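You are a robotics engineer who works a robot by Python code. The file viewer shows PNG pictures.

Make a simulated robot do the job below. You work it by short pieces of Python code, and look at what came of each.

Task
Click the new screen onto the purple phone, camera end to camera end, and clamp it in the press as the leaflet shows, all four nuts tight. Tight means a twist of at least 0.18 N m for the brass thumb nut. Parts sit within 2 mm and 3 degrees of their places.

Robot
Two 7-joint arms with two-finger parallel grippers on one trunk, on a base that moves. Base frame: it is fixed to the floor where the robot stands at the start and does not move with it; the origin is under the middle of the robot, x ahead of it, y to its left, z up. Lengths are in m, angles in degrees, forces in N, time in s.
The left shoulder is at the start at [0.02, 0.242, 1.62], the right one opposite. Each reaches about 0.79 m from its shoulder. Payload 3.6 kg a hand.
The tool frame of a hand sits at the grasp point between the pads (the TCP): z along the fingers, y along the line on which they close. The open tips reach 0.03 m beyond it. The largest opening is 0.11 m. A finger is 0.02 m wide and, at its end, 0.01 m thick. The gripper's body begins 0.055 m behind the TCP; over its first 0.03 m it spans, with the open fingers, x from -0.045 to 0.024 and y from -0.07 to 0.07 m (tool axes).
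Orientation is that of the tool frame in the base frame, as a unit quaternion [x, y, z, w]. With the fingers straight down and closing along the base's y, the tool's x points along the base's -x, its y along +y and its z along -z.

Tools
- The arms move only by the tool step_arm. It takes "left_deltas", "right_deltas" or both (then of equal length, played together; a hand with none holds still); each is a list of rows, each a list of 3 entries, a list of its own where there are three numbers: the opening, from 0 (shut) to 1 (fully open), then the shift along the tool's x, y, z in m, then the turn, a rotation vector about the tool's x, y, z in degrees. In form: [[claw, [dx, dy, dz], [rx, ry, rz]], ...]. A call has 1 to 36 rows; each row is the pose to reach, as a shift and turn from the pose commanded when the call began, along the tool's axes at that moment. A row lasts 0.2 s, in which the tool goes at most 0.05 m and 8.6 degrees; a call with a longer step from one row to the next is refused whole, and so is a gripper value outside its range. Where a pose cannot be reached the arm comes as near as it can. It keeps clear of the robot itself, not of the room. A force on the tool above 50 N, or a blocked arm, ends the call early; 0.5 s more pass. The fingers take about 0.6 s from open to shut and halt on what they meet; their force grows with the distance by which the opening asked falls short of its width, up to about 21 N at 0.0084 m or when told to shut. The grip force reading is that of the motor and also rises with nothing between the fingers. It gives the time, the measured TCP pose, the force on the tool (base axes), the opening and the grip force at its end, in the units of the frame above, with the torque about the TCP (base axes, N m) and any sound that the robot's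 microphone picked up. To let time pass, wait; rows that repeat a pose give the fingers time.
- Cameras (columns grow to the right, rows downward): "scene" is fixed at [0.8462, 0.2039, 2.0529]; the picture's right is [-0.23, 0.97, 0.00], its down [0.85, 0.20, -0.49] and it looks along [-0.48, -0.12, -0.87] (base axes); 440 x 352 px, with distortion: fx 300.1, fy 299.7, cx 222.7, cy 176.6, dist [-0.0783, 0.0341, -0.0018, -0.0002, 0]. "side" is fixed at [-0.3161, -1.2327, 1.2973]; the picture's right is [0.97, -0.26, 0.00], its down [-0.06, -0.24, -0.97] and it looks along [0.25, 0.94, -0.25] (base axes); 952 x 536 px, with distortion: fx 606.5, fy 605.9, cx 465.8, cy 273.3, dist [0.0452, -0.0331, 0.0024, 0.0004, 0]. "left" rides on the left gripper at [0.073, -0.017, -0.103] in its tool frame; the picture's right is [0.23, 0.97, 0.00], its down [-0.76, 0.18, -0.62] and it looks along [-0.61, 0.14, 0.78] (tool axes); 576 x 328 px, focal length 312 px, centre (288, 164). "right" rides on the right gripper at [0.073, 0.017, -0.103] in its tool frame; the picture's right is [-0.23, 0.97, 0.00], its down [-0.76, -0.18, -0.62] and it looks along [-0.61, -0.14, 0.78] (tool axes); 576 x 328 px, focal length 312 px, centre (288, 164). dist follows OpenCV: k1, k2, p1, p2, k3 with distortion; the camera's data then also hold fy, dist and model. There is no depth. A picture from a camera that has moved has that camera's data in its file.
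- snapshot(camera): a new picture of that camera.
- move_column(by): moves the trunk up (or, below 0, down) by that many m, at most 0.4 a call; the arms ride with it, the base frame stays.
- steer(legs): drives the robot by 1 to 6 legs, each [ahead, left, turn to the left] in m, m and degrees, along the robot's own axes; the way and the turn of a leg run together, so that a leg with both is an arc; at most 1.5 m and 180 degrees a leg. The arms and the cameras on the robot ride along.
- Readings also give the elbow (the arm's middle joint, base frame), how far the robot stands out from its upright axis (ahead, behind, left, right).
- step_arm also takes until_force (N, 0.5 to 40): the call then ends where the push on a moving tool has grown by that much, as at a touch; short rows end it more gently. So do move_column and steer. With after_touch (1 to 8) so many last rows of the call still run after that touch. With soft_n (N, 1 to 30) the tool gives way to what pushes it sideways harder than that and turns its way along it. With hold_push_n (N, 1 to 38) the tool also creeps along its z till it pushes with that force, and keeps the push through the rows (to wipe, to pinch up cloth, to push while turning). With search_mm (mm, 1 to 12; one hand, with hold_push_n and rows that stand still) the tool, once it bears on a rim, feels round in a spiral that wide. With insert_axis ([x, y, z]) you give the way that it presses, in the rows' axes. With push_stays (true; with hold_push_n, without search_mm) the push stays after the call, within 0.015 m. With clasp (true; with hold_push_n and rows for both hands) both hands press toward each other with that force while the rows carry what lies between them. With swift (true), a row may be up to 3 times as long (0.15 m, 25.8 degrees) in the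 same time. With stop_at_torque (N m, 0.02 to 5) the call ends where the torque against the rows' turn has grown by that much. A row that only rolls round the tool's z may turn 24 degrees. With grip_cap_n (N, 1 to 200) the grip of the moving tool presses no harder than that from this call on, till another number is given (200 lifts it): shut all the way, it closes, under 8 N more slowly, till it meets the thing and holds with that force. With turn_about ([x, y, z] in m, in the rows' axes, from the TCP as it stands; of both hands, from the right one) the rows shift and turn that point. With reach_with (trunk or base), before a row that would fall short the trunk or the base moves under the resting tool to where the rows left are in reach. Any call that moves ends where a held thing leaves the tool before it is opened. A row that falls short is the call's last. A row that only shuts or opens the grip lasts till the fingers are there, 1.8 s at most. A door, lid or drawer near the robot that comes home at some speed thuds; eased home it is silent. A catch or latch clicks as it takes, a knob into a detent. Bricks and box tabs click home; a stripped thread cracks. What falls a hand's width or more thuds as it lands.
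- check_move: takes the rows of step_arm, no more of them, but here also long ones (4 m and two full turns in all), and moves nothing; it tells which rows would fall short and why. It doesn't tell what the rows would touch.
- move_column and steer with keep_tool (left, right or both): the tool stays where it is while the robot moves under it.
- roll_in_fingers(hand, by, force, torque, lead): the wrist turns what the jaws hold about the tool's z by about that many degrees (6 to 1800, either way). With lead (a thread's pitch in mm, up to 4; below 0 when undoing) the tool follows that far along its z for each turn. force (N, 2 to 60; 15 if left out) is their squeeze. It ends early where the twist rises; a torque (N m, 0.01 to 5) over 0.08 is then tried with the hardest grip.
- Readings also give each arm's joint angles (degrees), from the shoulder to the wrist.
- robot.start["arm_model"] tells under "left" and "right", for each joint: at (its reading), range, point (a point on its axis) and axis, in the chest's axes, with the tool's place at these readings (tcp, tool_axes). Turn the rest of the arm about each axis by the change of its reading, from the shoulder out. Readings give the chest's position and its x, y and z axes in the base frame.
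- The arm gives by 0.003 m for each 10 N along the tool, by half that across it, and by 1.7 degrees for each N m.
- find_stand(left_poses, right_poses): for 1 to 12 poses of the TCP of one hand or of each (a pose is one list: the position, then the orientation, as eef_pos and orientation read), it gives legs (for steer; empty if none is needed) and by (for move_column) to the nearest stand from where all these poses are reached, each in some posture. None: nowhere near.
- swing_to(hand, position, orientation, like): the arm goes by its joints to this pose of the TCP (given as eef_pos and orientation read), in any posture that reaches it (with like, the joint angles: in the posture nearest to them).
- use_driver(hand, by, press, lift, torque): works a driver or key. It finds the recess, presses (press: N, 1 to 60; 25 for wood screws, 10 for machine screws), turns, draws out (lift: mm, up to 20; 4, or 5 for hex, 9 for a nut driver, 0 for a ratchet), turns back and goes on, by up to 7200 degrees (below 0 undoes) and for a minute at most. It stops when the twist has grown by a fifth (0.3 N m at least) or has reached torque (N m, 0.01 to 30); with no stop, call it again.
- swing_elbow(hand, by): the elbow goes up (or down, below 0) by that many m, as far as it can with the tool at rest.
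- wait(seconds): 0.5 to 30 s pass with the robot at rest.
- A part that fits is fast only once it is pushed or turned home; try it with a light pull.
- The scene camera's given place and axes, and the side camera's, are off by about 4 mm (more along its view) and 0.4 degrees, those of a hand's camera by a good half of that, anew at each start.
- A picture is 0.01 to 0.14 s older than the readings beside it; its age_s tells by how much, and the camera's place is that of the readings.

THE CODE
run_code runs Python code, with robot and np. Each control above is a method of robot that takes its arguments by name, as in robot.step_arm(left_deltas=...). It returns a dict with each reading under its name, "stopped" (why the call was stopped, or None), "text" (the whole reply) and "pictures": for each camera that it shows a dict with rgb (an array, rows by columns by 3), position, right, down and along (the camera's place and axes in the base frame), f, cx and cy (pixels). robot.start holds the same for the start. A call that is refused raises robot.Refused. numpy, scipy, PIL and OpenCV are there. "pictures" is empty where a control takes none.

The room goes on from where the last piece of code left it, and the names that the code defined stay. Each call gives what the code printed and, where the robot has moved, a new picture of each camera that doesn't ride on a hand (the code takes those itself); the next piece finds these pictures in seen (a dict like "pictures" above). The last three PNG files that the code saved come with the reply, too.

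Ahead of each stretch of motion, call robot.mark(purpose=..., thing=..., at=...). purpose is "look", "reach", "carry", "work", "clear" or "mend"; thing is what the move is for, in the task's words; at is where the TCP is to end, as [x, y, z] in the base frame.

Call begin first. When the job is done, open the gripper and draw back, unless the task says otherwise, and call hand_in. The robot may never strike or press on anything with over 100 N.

Request:
begin()

```text
The code runs in /workdir/runs/start0.
t: 0.0
left_eef_pos: [0.2821, 0.0436, 1.1178]
left_orientation: [0.001, 1.0, 0.0, 0.0]
left_force: [0.8, 0.8, 0.3]
left_torque: [-0.02, 0.0, 0.03]
left_grip_width: 0.1097
left_grip_force: 0.2
left_joint angles: [0.7, -1.8, -36.0, 93.8, 38.3, -117.3, 75.3]
left_elbow: [0.0476, 0.215, 1.3092]
right_eef_pos: [0.366, -0.2699, 1.1362]
right_orientation: [0.001, 1.0, 0.0, 0.0]
right_force: [-0.3, -0.1, 0.4]
right_torque: [0.02, -0.02, -0.01]
right_grip_width: 0.11
right_grip_force: 0.1
right_joint angles: [5.2, -0.4, 5.2, 93.7, 41.5, -122.5, 37.1]
right_elbow: [0.0741, -0.2425, 1.311]
trunk travel left (down, up): [-0.733, 0.03]
robot x, y, heading: [0.0014, 0.0004, 0.1]
stands out: [0.423, 0.27, 0.304, 0.338]
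chest position: [-0.0001, -0.0002, 1.6199]
chest axes: [[1.0, 0.0, -0.0004], [0.0, 1.0, 0.0001], [0.0004, -0.0001, 1.0]]
at 0 s; pictures: scene, side
```

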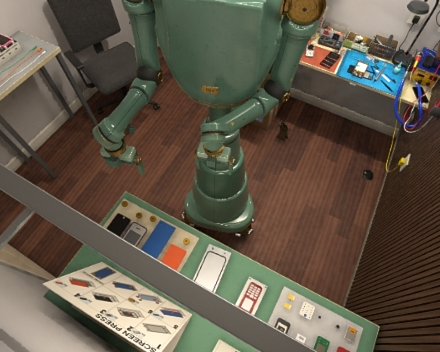

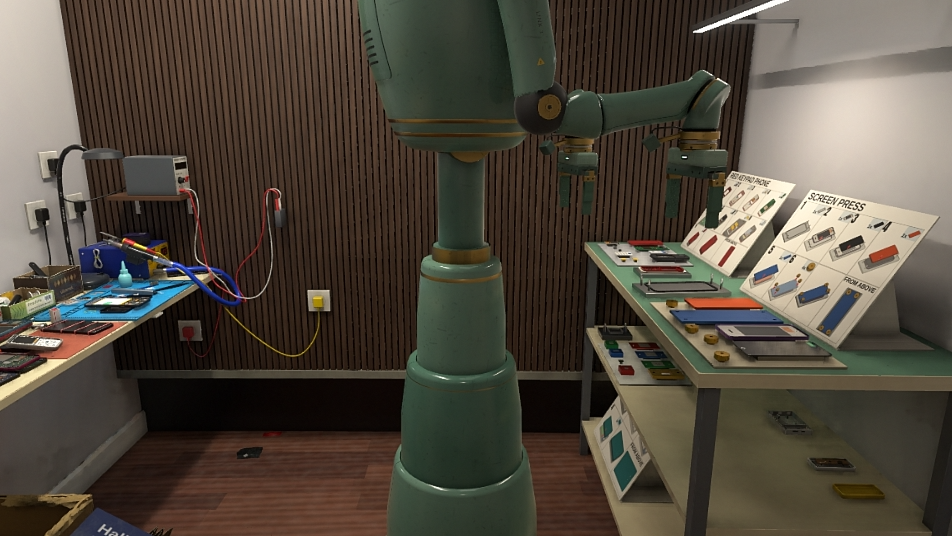

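```python
import numpy as np, cv2, os
from PIL import Image
print(os.getcwd())
print(robot.start.keys())
print(robot.start['arm_model'])
def save(a,name,s=1,crop=None):
    if crop: a=a[crop[1]:crop[3],crop[0]:crop[2]]
    im=Image.fromarray(a)
    if s!=1: im=im.resize((int(im.width*s),int(im.height*s)),Image.LANCZOS)
    im.save(name)
P={}
for c in ['scene','side','left','right']:
    r=robot.snapshot(camera=c)
    P[c]=r['pictures'][c]
    print(c,{k:v for k,v in P[c].items() if k!='rgb'})
save(P['side']['rgb'],'a.png',4,(580,160,952,400))
save(P['left']['rgb'],'l.png',2)
save(P['right']['rgb'],'r.png',2)
```

```text
/workdir/runs/start0
dict_keys(['stopped', 'text', 't', 'left_eef_pos', 'left_orientation', 'left_force', 'left_torque', 'left_grip_width', 'left_grip_force', 'left_joint angles', 'left_elbow', 'right_eef_pos', 'right_orientation', 'right_force', 'right_torque', 'right_grip_width', 'right_grip_force', 'right_joint angles', 'right_elbow', 'trunk travel left (down, up)', 'robot x, y, heading', 'stands out', 'chest position', 'chest axes', 'pictures', 'arm_model'])
{'left': {'at': [0.66, -1.81, -36.0, 93.81, 38.31, -117.33, 75.32], 'range': [[-66.0, 170.0], [-23.0, 147.0], [-147.0, 147.0], [2.0, 144.0], [-164.0, 164.0], [-164.0, 164.0], [-172.0, 172.0]], 'point': [[0.0196, 0.1738, 0.0002], [0.0196, 0.2418, 0.0002], [0.0207, 0.2389, -0.0933], [0.0469, 0.2148, -0.3108], [0.1231, 0.1589, -0.3311], [0.281, 0.0446, -0.3126], [0.281, 0.0446, -0.3676]], 'axis': [[0.0, -1.0, 0.0001], [0.9999, 0.0, 0.0118], [-0.0117, 0.0317, 0.9994], [-0.588, -0.8087, 0.0187], [-0.8062, 0.584, -0.0944], [-0.8379, -0.2195, 0.4998], [-0.0004, -0.0001, 1.0]], 'slides': [False, False, False, False, False, False, False], 'tcp': [0.2811, 0.0446, -0.5026], 'tool_axes': [[-1.0, 0.0, -0.0004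], [0.0, 1.0, 0.0001], [0.0004, 0.0001, -1.0]]}, 'right': {'at': [5.21, -0.4, 5.21, 93.67, 41.49, -122.54, 37.08], 'range': [[-66.0, 170.0], [-23.0, 147.0], [-147.0, 147.0], [2.0, 144.0], [-164.0, 164.0], [-164.0, 164.0], [-172.0, 172.0]], 'point': [[0.0196, -0.1736, 0.0003], [0.0196, -0.2416, 0.0003], [0.0281, -0.2409, -0.0929], [0.0769, -0.2421, -0.3078], [0.1721, -0.2504, -0.3225], [0.3648, -0.2683, -0.2924], [0.3648, -0.2683, -0.3474]], 'axis': [[0.0, -1.0, 0.0001], [-0.9959, 0.0, -0.091], [0.091, 0.0069, -0.9958], [-0.0898, -0.9958, -0.0152], [0.9839, -0.091, 0.1535], [0.5224, -0.6908, -0.4999], [0.0004, -0.0002, -1.0]], 'slides': [False, False, False, False, False, False, False], 'tcp': [0.3649, -0.2683, -0.4824], 'tool_axes': [[-1.0, -0.0001, -0.0004], [-0.0001, 1.0, -0.0002], [0.0004, -0.0002, -1.0]]}}
scene {'position': array([0.8462, 0.2039, 2.0529]), 'right': array([-0.2346,  0.9721,  0.    ]), 'down': array([ 0.8451,  0.204 , -0.4941]), 'along': array([-0.4803, -0.1159, -0.8694]), 'f': 300.1, 'cx': 222.7, 'cy': 176.6, 'fy': 299.7, 'dist': array([-0.0783,  0.0341, -0.0018, -0.0002,  0.    ]), 'model': 'radial', 'age_s': 0.059}
side {'position': array([-0.3161, -1.2327,  1.2973]), 'right': array([ 0.9663, -0.2575,  0.    ]), 'down': array([-0.064 , -0.24  , -0.9687]), 'along': array([ 0.2495,  0.936 , -0.2484]), 'f': 606.5, 'cx': 465.8, 'cy': 273.3, 'fy': 605.9, 'dist': array([ 0.0452, -0.0331,  0.0024,  0.0004,  0.    ]), 'model': 'radial', 'age_s': 0.064}
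left {'position': array([0.2082, 0.0278, 1.2193]), 'right': array([-0.2264,  0.9741, -0.0015]), 'down': array([0.7615, 0.1779, 0.6234]), 'along': array([ 0.6074,  0.14  , -0.782 ]), 'f': 311.6, 'cx': 288.0, 'cy': 164.0, 'age_s': 0.019}
right {'position': array([ 0.2915, -0.2514,  1.2393]), 'right': array([0.227 , 0.9739, 0.001 ]), 'down': array([ 0.7614, -0.1781,  0.6233]), 'along': array([ 0.6072, -0.1408, -0.782 ]), 'f': 311.6, 'cx': 288.0, 'cy': 164.0, 'age_s': 0.033}
at 0 s; pictures: a.png, l.png, r.png
```

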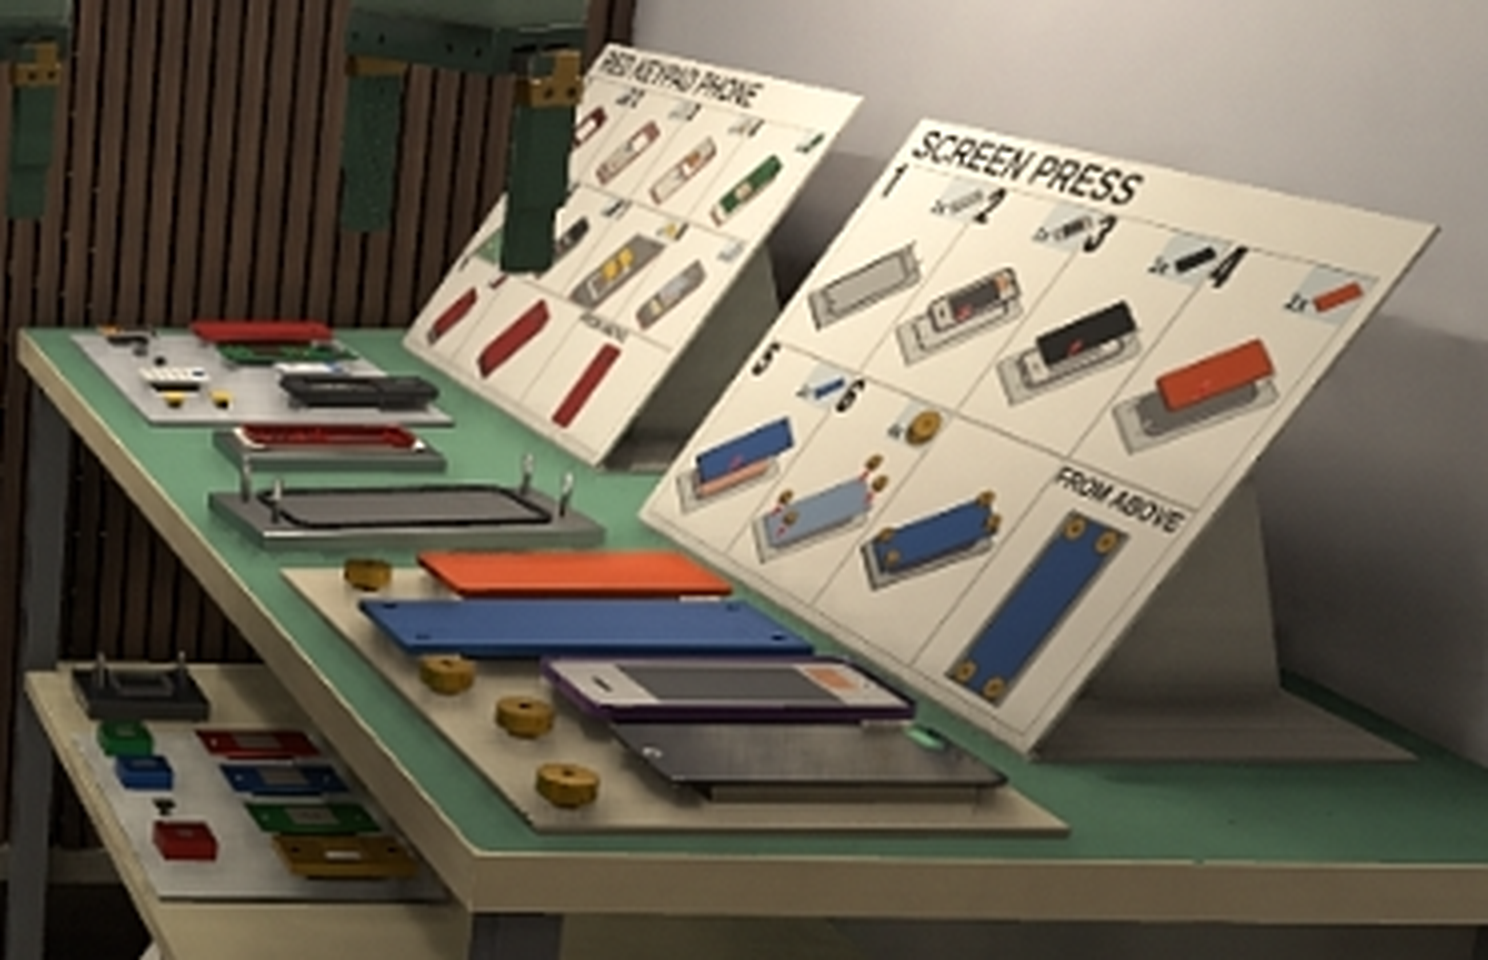

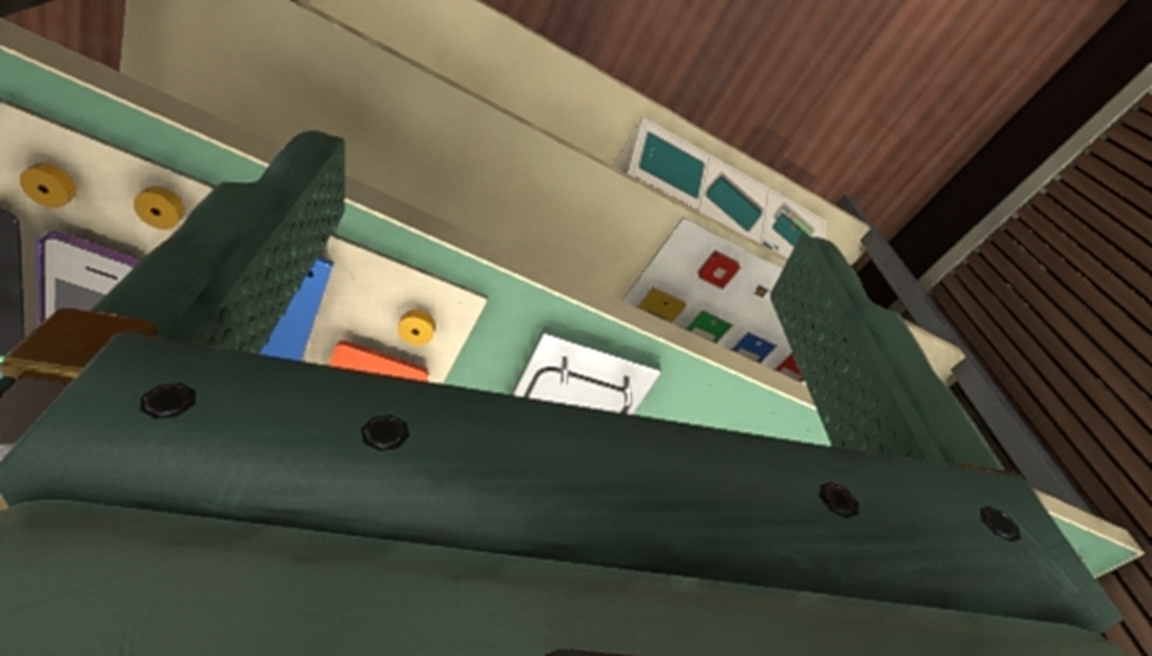

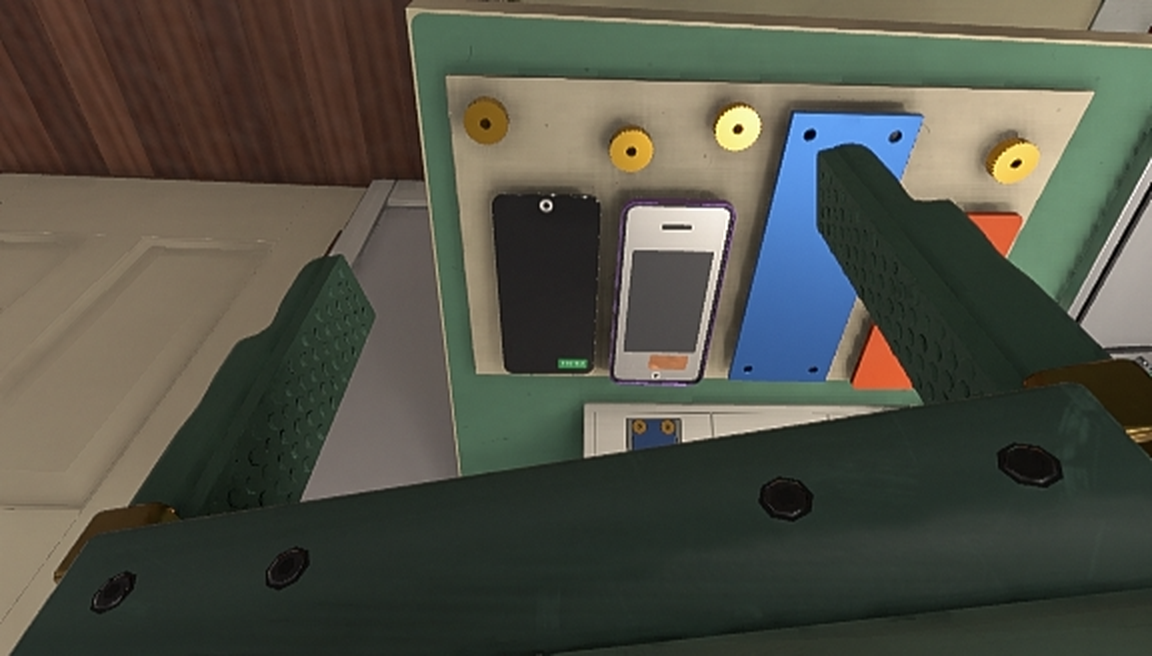

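```python
def avg(cam,n=8):
    ims=[]
    for i in range(n):
        p=robot.snapshot(camera=cam)['pictures'][cam]; ims.append(p['rgb'].astype(np.float32))
    p=dict(p); p['rgb']=np.clip(np.mean(ims,0)+.5,0,255).astype(np.uint8); return p
for c in P: P[c]=avg(c)
P0=dict(P)
save(P['side']['rgb'],'a.png',7,(740,185,945,355))
save(np.ascontiguousarray(P['scene']['rgb'][180:352,30:290][::-1,::-1]),'b.png',6)
save(np.ascontiguousarray(P['right']['rgb'][20:240,200:576][::-1,::-1]),'c.png',4)
```

```text
at 0 s; pictures: a.png, b.png, c.png
```

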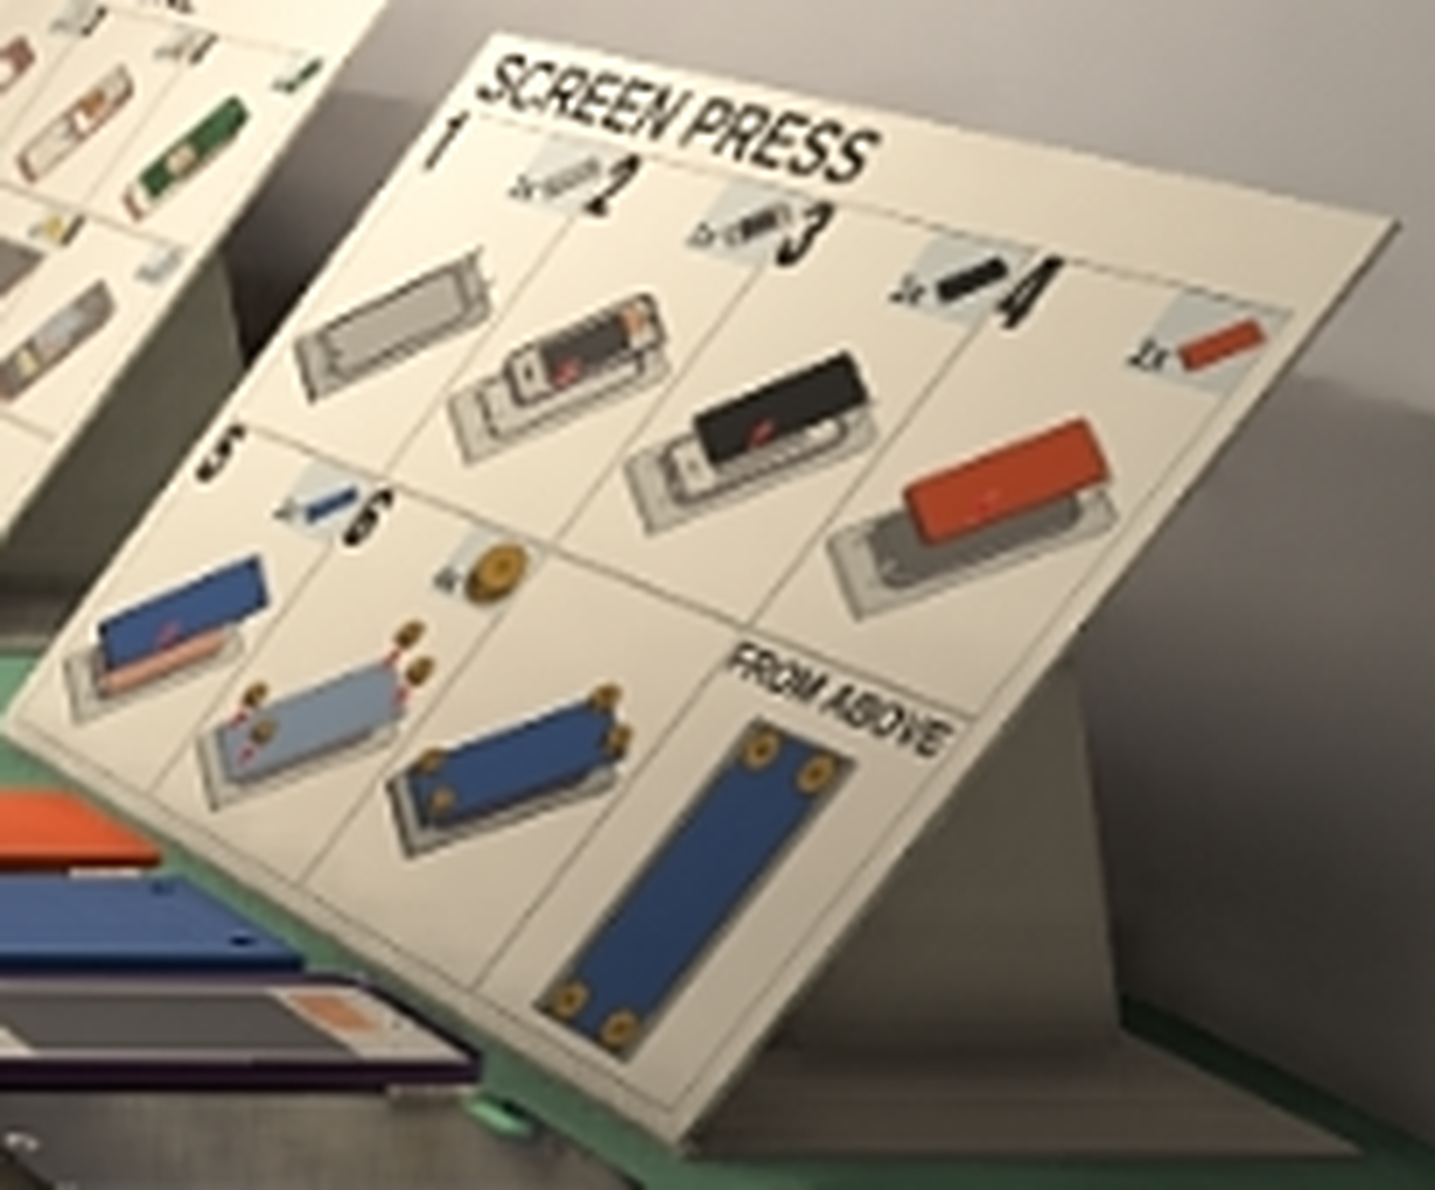

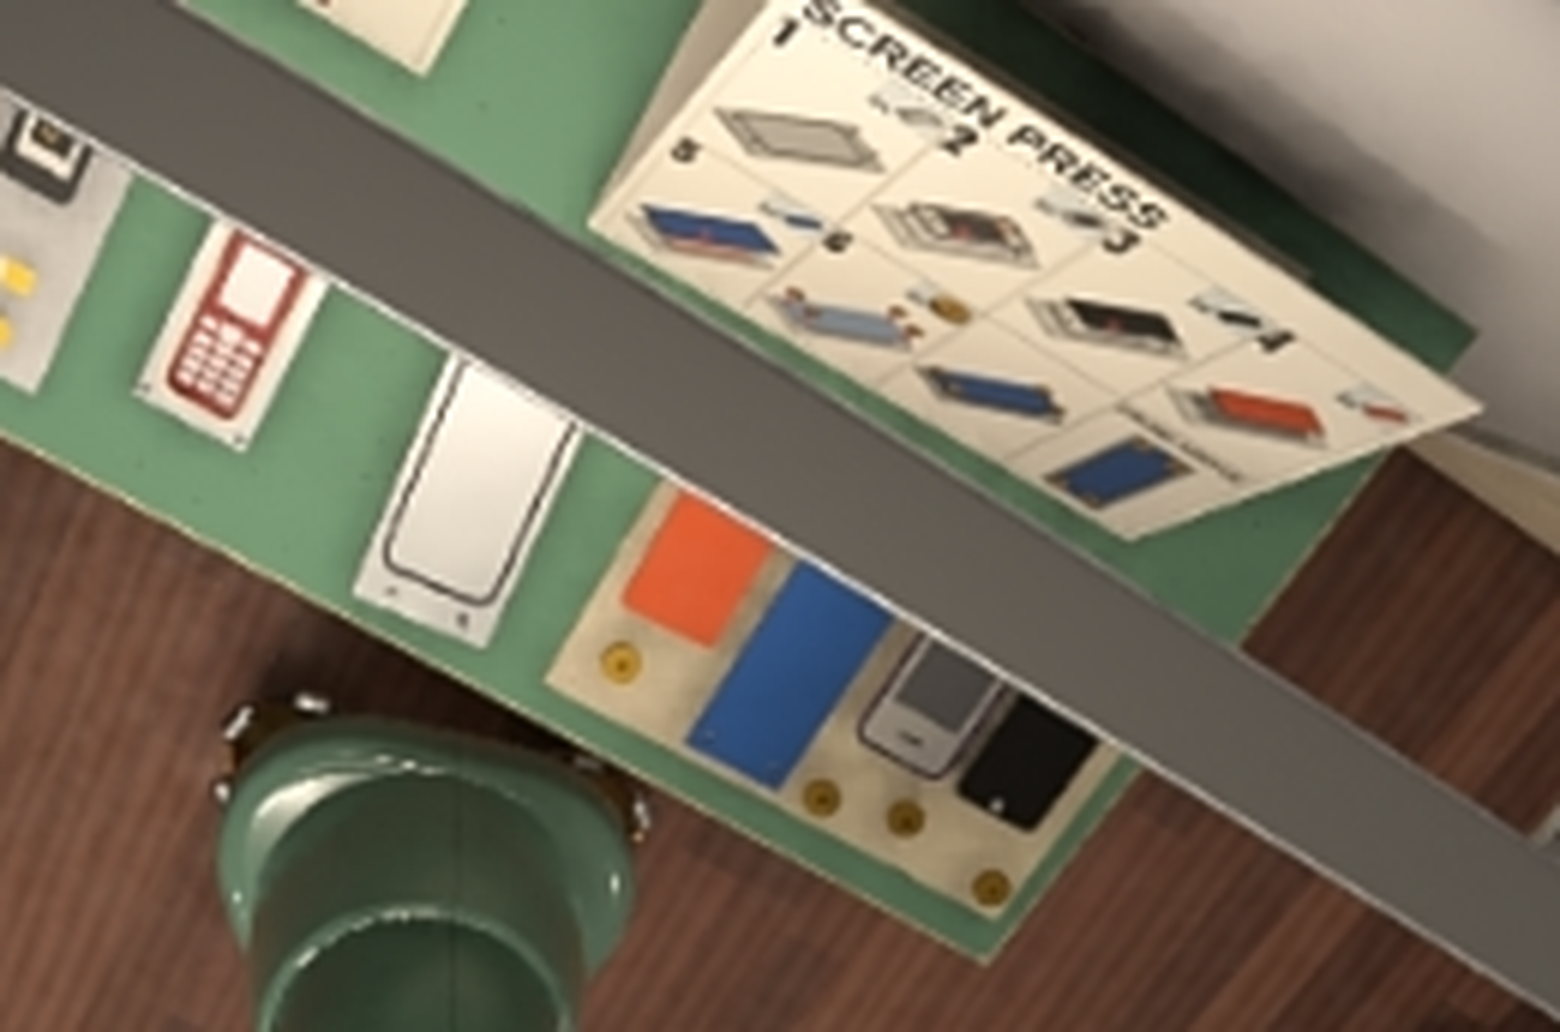

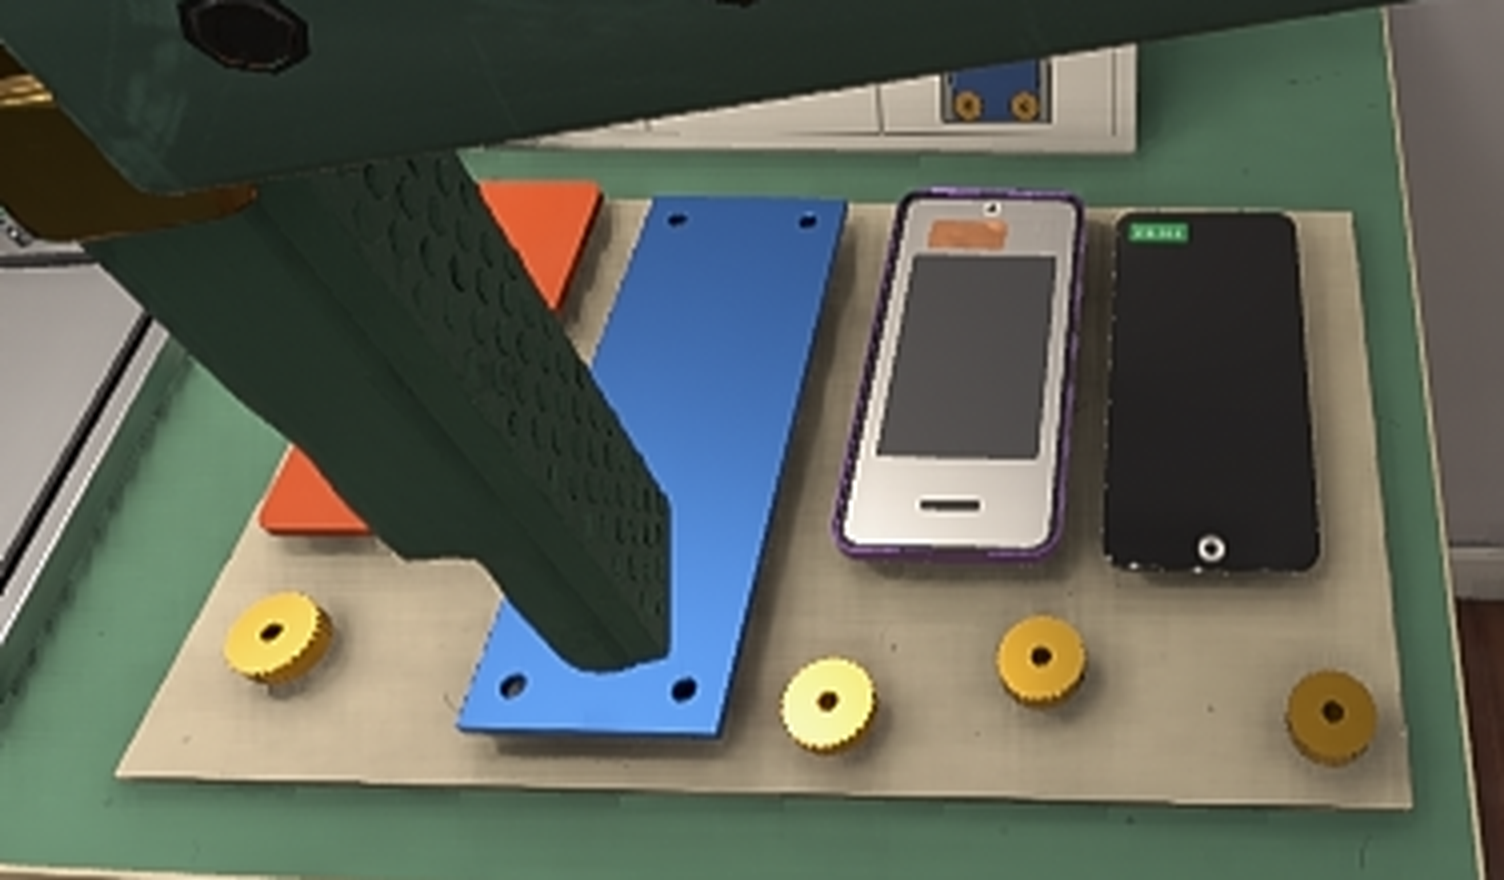

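```python
from scipy.spatial.transform import Rotation as Rot
from scipy.optimize import least_squares
def camR(p):
    M=np.stack([p['right'],p['down'],p['along']],1)
    u,s,vt=np.linalg.svd(M); return u@vt
def camK(p):
    return np.array([[p['f'],0,p['cx']],[0,p.get('fy',p['f']),p['cy']],[0,0,1.]]), np.array(p.get('dist',np.zeros(5)),float)
def proj(p,X):
    X=np.asarray(X,float); sh=X.shape[:-1]
    c=(X.reshape(-1,3)-p['position'])@camR(p)
    x=c[:,0]/c[:,2]; y=c[:,1]/c[:,2]
    K,d=camK(p); r2=x*x+y*y
    k=1+d[0]*r2+d[1]*r2**2+d[4]*r2**3
    xd=x*k+2*d[2]*x*y+d[3]*(r2+2*x*x); yd=y*k+d[2]*(r2+2*y*y)+2*d[3]*x*y
    return np.stack([K[0,0]*xd+K[0,2],K[1,1]*yd+K[1,2]],1).reshape(*sh,2)
def ray(p,uv):
    K,d=camK(p)
    n=cv2.undistortPoints(np.array(uv,float).reshape(1,1,2),K,d).ravel()
    v=camR(p)@np.array([n[0],n[1],1.]); return v/np.linalg.norm(v)
def onz(p,uv,z):
    v=ray(p,uv); return p['position']+v*(z-p['position'][2])/v[2]
def tri(obs):
    A=np.zeros((3,3));b=np.zeros(3)
    for p,uv in obs:
        v=ray(p,uv);M=np.eye(3)-np.outer(v,v);A+=M;b+=M@p['position']
    X=np.linalg.solve(A,b)
    return X,[np.round(proj(p,X)-np.array(uv),1) for p,uv in obs]
np.set_printoptions(precision=4,suppress=True,linewidth=150)
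# continuous pixel coords (pixel edges at integers)
S=lambda x,y:(P0['side'],(580+x/4,160+y/4))
Rr=lambda x,y:(P0['right'],(576-x/4,240-y/4))
Sc=lambda x,y:(P0['scene'],(290-x/6,352-y/6))
L=lambda x,y:(P0['left'],(x/2,y/2))
print('mat NL',tri([S(281,568),Rr(116,775),Sc(545,683),L(487,297)]))
print('mat NR',tri([S(535,827),Rr(1413,806),Sc(993,918)]))
print('mat FR',tri([S(1068,829),Rr(1352,212)]))
print('nut1',tri([S(369,566),Rr(272,631),Sc(622,663),L(416,331)]))
print('nut2',tri([S(447,665),Rr(827,701),Sc(822,797),L(158,211)]))
print('nut3',tri([S(524,706),Rr(1041,656),Sc(904,818),L(43,189)]))
print('nut4',tri([S(567,773),Rr(1333,711),Sc(991,887)]))
print('hole NL',tri([S(388,605),Rr(512,685),Sc(710,735)]))
print('hole NR',tri([S(421,637),Rr(684,689),Sc(772,768)]))
print('hole FL',tri([S(731,606),Rr(677,219)]))
print('hole FR',tri([S(777,637),Rr(807,220)]))
print('press NL',tri([S(209,494),Sc(354,594),L(659,368)]))
print('press NR',tri([S(264,531),Sc(485,648),L(543,333)]))
print('leaf BL',tri([S(639,515),Sc(587,222)]))
print('leaf BR',tri([S(1028,757),Sc(1131,541),Rr(1136,152)]))
print('leaf TR',tri([S(1438,224),Sc(1484,408)]))
```

```text
mat NL (array([0.4846, 0.0233, 0.8564]), [array([0.3, 2. ]), array([-2.7,  1.9]), array([ 1.6, -1.5]), array([-1.4,  4.1])])
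mat NR (array([ 0.39  , -0.3517,  0.8541]), [array([2.9, 1.8]), array([2.4, 3.2]), array([ 1. , -1.5])])
mat FR (array([ 0.6151, -0.4115,  0.8586]), [array([ 0.3, -0.2]), array([ 0.1, -0.3])])
nut1 (array([ 0.5153, -0.0218,  0.8695]), [array([0.7, 1.7]), array([-2.6,  1.6]), array([ 1.5, -1.3]), array([-0.7,  3.3])])
nut2 (array([ 0.4545, -0.1878,  0.8683]), [array([1.5, 2.4]), array([-0.4,  2.1]), array([ 1.5, -1.5]), array([-0.8,  3.4])])
nut3 (array([ 0.4535, -0.2523,  0.8688]), [array([1.7, 2.6]), array([0.8, 1.8]), array([ 1. , -1.6]), array([0.4, 3.4])])
nut4 (array([ 0.4184, -0.3336,  0.8698]), [array([2.8, 2.1]), array([2.6, 3.5]), array([ 1. , -1.6])])
hole NL (array([ 0.4814, -0.0957,  0.8723]), [array([1.8, 1.3]), array([-0.7,  3.6]), array([ 1.4, -1.3])])
hole NR (array([ 0.4686, -0.1459,  0.871 ]), [array([1.9, 1.4]), array([-0.3,  3.3]), array([ 1.3, -1.3])])
hole FL (array([ 0.6593, -0.1441,  0.8755]), [array([-0.3,  0.1]), array([-0.1,  0.4])])
hole FR (array([ 0.6469, -0.1939,  0.875 ]), [array([-0.,  0.]), array([-0. ,  0.1])])
press NL (array([0.5171, 0.1634, 0.8627]), [array([0.7, 2.1]), array([ 1.1, -1.4]), array([-1.3,  3.8])])
press NR (array([0.5018, 0.0689, 0.8646]), [array([1. , 2.3]), array([ 1.1, -1.4]), array([-1. ,  4.1])])
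leaf BL (array([0.7808, 0.0753, 0.8594]), [array([1.3, 0.1]), array([ 0.7, -0.5])])
leaf BR (array([ 0.6781, -0.3331,  0.8547]), [array([2.4, 1. ]), array([ 1.2, -0.8]), array([0.4, 1.4])])
leaf TR (array([ 0.8265, -0.3646,  1.1189]), [array([ 1.3, -0.3]), array([ 0.7, -0.2])])
at 0 s; pictures: none, as the robot has not moved
```

```python
src=np.float32([[740+495/7,185+33/7],[740+1397/7,185+217/7],[740+680/7,185+1150/7],[580+639/4,160+515/4]])-0.5
W,H=1500,1080
M=cv2.getPerspectiveTransform(src,np.float32([[0,0],[W,0],[W,H],[0,H]]))
save(cv2.warpPerspective(P0['side']['rgb'],M,(W,H),flags=cv2.INTER_LANCZOS4),'a.png')
save(P0['side']['rgb'],'b.png',7,(625,265,855,375))
save(np.ascontiguousarray(P0['left']['rgb'][130:230,150:350][::-1,::-1]),'c.png',7)
```

```text
at 0 s; pictures: a.png, b.png, c.png
```

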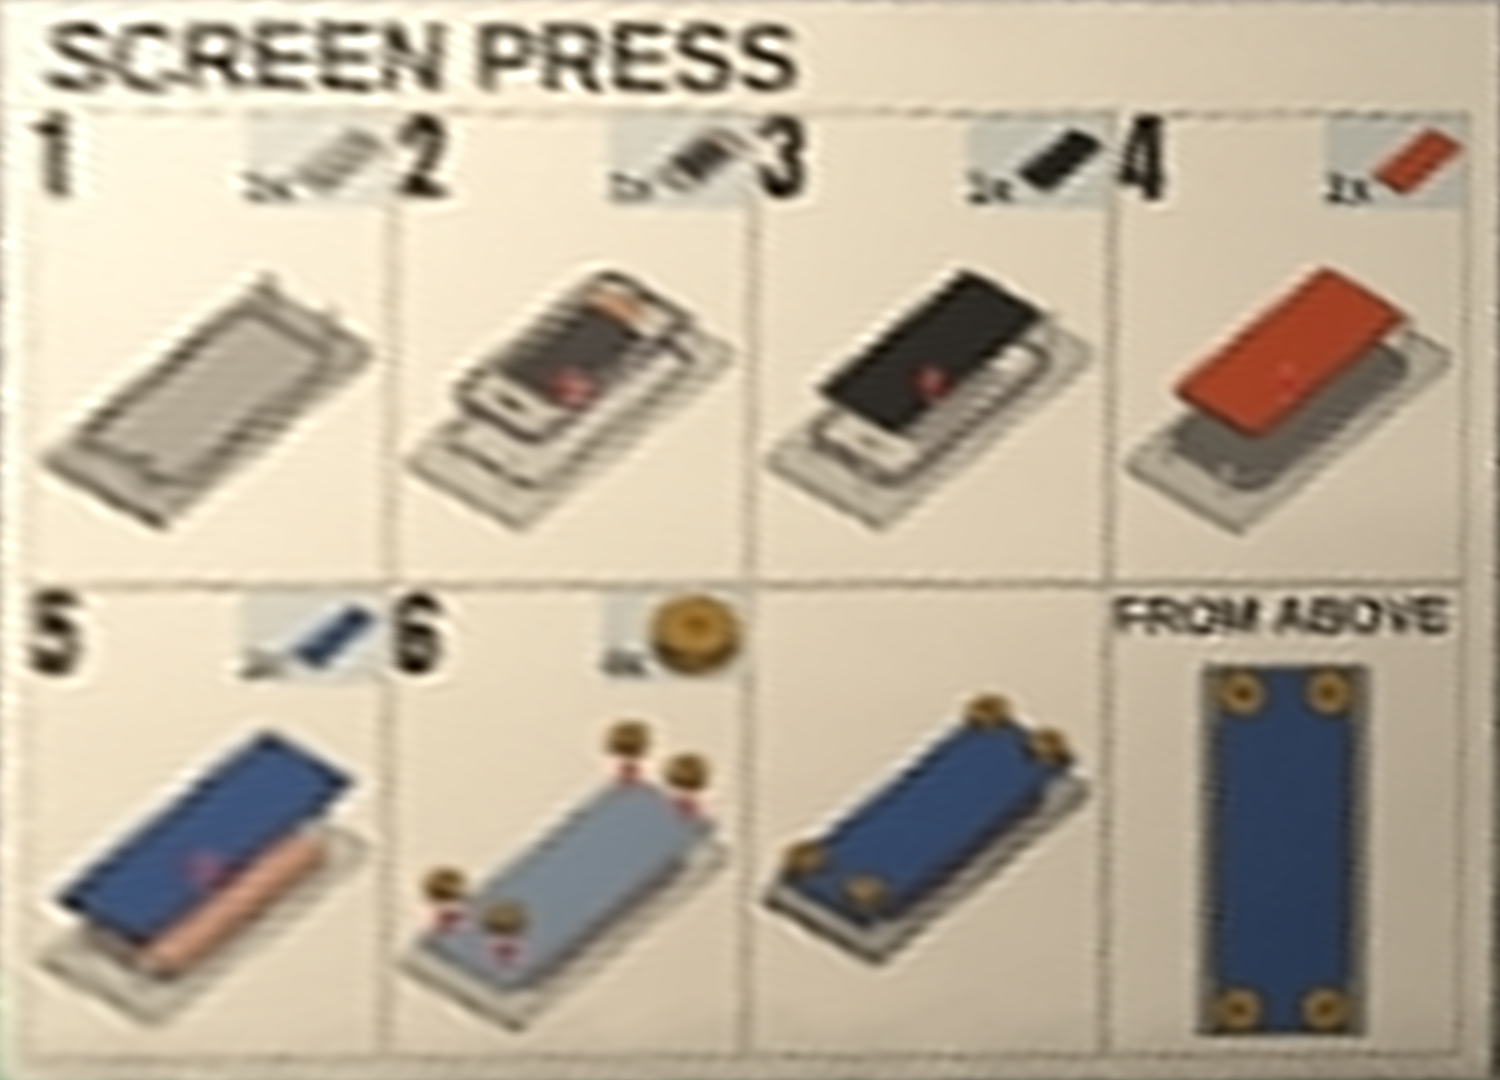

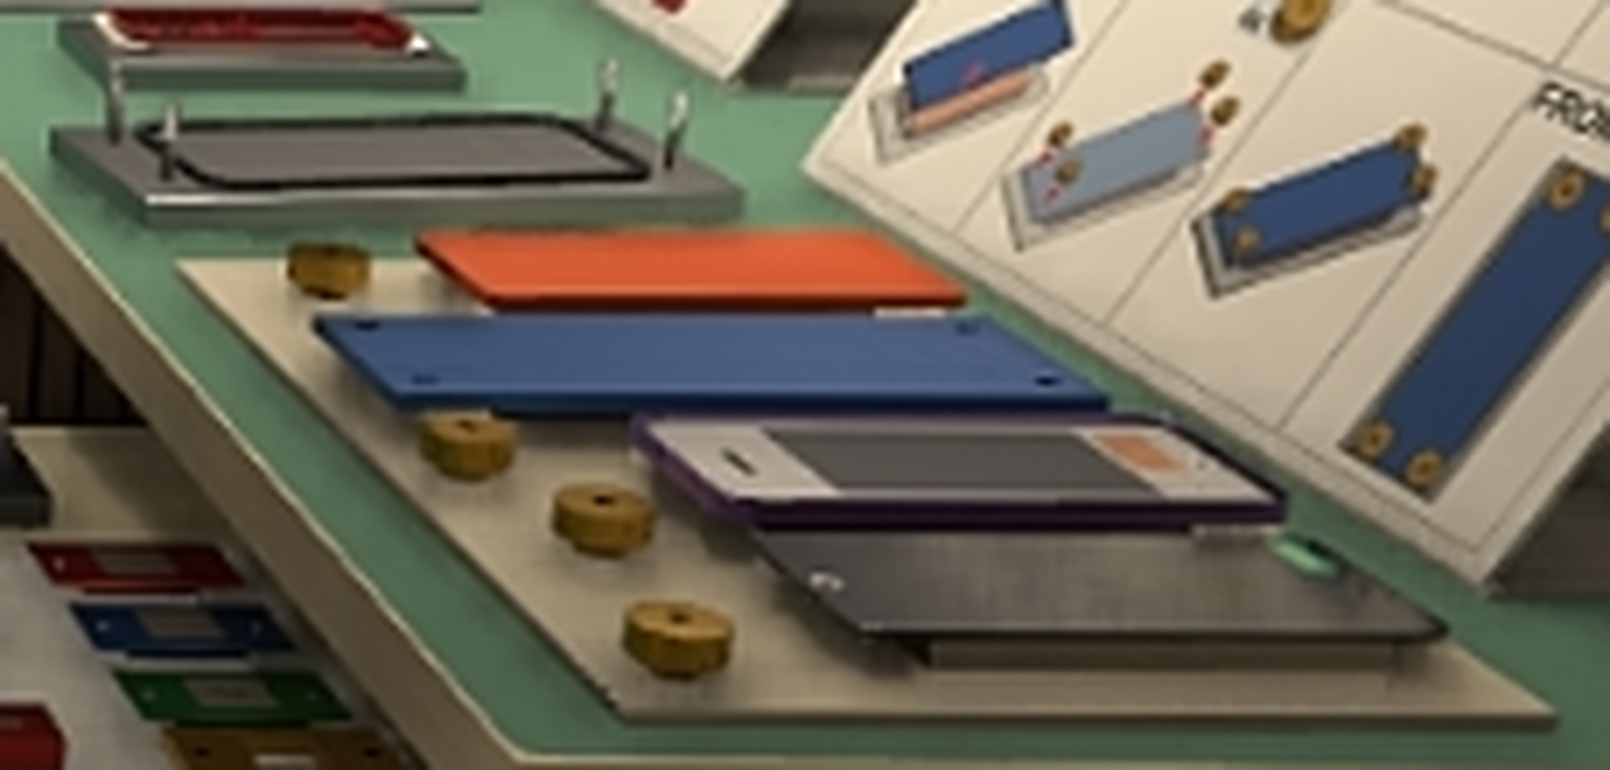

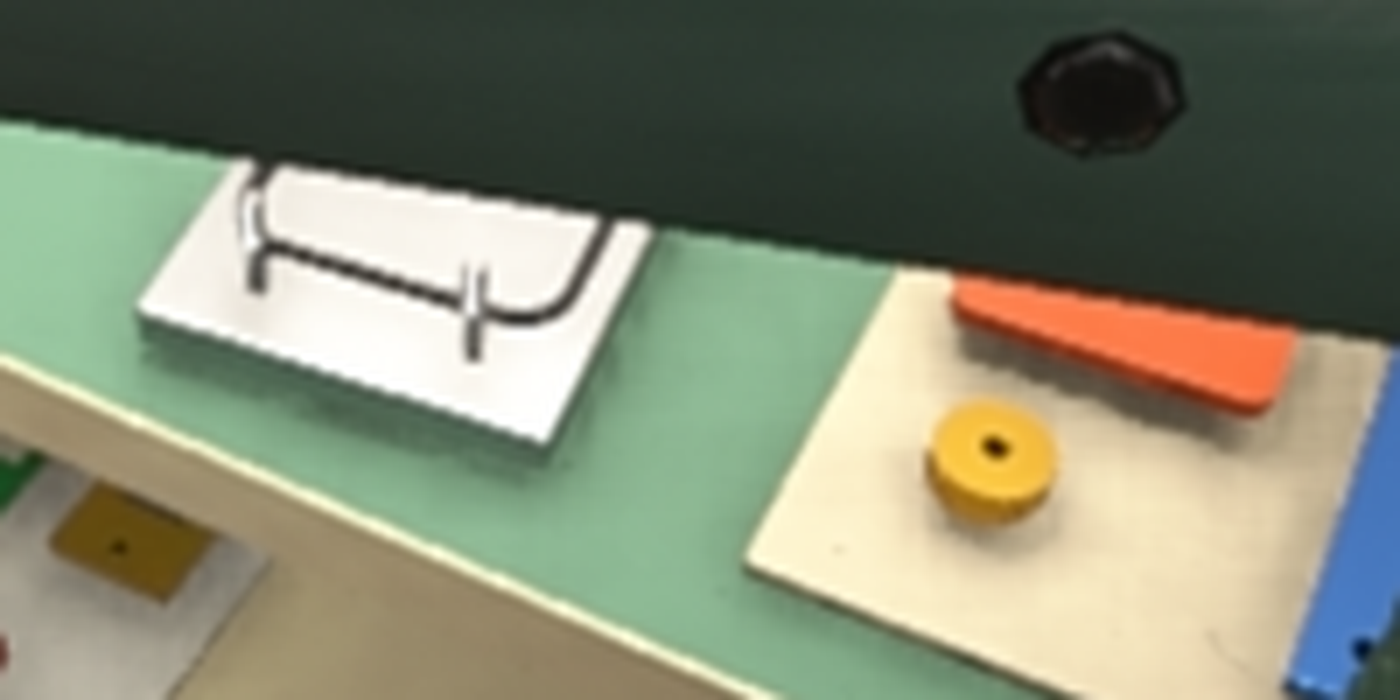

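```python
TH=np.radians(-14.2)
def B2W(u,v,z=0):
    return np.stack(np.broadcast_arrays(np.cos(TH)*u-np.sin(TH)*v,np.sin(TH)*u+np.cos(TH)*v,z),-1).astype(float)
def W2B(X):
    X=np.asarray(X); return np.stack([np.cos(TH)*X[...,0]+np.sin(TH)*X[...,1],-np.sin(TH)*X[...,0]+np.cos(TH)*X[...,1],X[...,2]],-1)
def ortho(p,z,u0,u1,v0,v1,res=0.0003,grid=0.01,name=None):
    us=np.arange(u1,u0,-res); vs=np.arange(v1,v0,-res)
    V,U=np.meshgrid(vs,us)
    uv=(proj(p,B2W(U,V,z))-0.5).astype(np.float32)
    im=cv2.remap(p['rgb'],uv[...,0],uv[...,1],cv2.INTER_CUBIC)
    if grid:
        o=im.copy()
        for u in np.arange(np.ceil(u0/grid),u1/grid)*grid:
            y=int(round((u1-u)/res)); cv2.line(o,(0,y),(im.shape[1],y),(0,255,255),1)
        for v in np.arange(np.ceil(v0/grid),v1/grid)*grid:
            x=int(round((v1-v)/res)); cv2.line(o,(x,0),(x,im.shape[0]),(0,255,255),1)
        im=cv2.addWeighted(im,.8,o,.2,0)
        for u in np.arange(np.ceil(u0/grid),u1/grid)*grid:
            cv2.putText(im,'%d'%round(u*1000),(0,int((u1-u)/res)+4),0,.4,(255,255,0),1)
        for i,v in enumerate(np.arange(np.ceil(v0/grid),v1/grid)*grid):
            cv2.putText(im,'%d'%round(v*1000),(int((v1-v)/res)-12,12+12*(i%2)),0,.4,(255,255,0),1)
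    if name: save(im,name)
    return im
ortho(P0['right'],0.872,0.43,0.75,-0.27,0.3,res=0.00037,name='a.png')
print('lamp',tri([(P0['side'],(695,30)),(P0['scene'],(0,165))]))
print({k:robot.start[k] for k in robot.start if k not in('pictures','text','arm_model')})
def Rdown(yaw): return Rot.from_euler('z',yaw,degrees=True)*Rot.from_quat([0,1,0,0])
def pose(u,v,z,yaw=0): return list(B2W(u,v,z))+list(Rdown(np.degrees(TH)+yaw).as_quat())
ps=[pose(.596,-.195,.9),pose(.596,-.195,.9,180),pose(.488,-.22,.89),pose(.505,.105,.89),pose(.575,.24,.9),pose(.575,.24,1.0),pose(.67,.265,.91),pose(.67,.265,.96),pose(.48,.265,.91),pose(.596,-.195,1.0)]
print(robot.find_stand(right_poses=ps)['text'])
print(robot.find_stand(right_poses=ps[:6])['text'])
```

```text
lamp (array([ 0.5306, -0.24  ,  1.4968]), [array([ 87.4, -29.1]), array([ 69.4, -23.9])])
{'stopped': None, 't': 0.0, 'left_eef_pos': [0.2821, 0.0436, 1.1178], 'left_orientation': [0.001, 1.0, 0.0, 0.0], 'left_force': [0.8, 0.8, 0.3], 'left_torque': [-0.02, 0.0, 0.03], 'left_grip_width': 0.1097, 'left_grip_force': 0.2, 'left_joint angles': [0.7, -1.8, -36.0, 93.8, 38.3, -117.3, 75.3], 'left_elbow': [0.0476, 0.215, 1.3092], 'right_eef_pos': [0.366, -0.2699, 1.1362], 'right_orientation': [0.001, 1.0, 0.0, 0.0], 'right_force': [-0.3, -0.1, 0.4], 'right_torque': [0.02, -0.02, -0.01], 'right_grip_width': 0.11, 'right_grip_force': 0.1, 'right_joint angles': [5.2, -0.4, 5.2, 93.7, 41.5, -122.5, 37.1], 'right_elbow': [0.0741, -0.2425, 1.311], 'trunk travel left (down, up)': [-0.733, 0.03], 'robot x, y, heading': [0.0014, 0.0004, 0.1], 'stands out': [0.423, 0.27, 0.304, 0.338], 'chest position': [-0.0001, -0.0002, 1.6199], 'chest axes': [[1.0, 0.0, -0.0004], [0.0, 1.0, 0.0001], [0.0004, -0.0001, 1.0]]}
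legs: [[0.15, 0.15, 0.0]]
by: -0.6
legs: [[0.15, 0.15, 0.0]]
by: -0.4
at 0 s; pictures: scene, side, a.png
```

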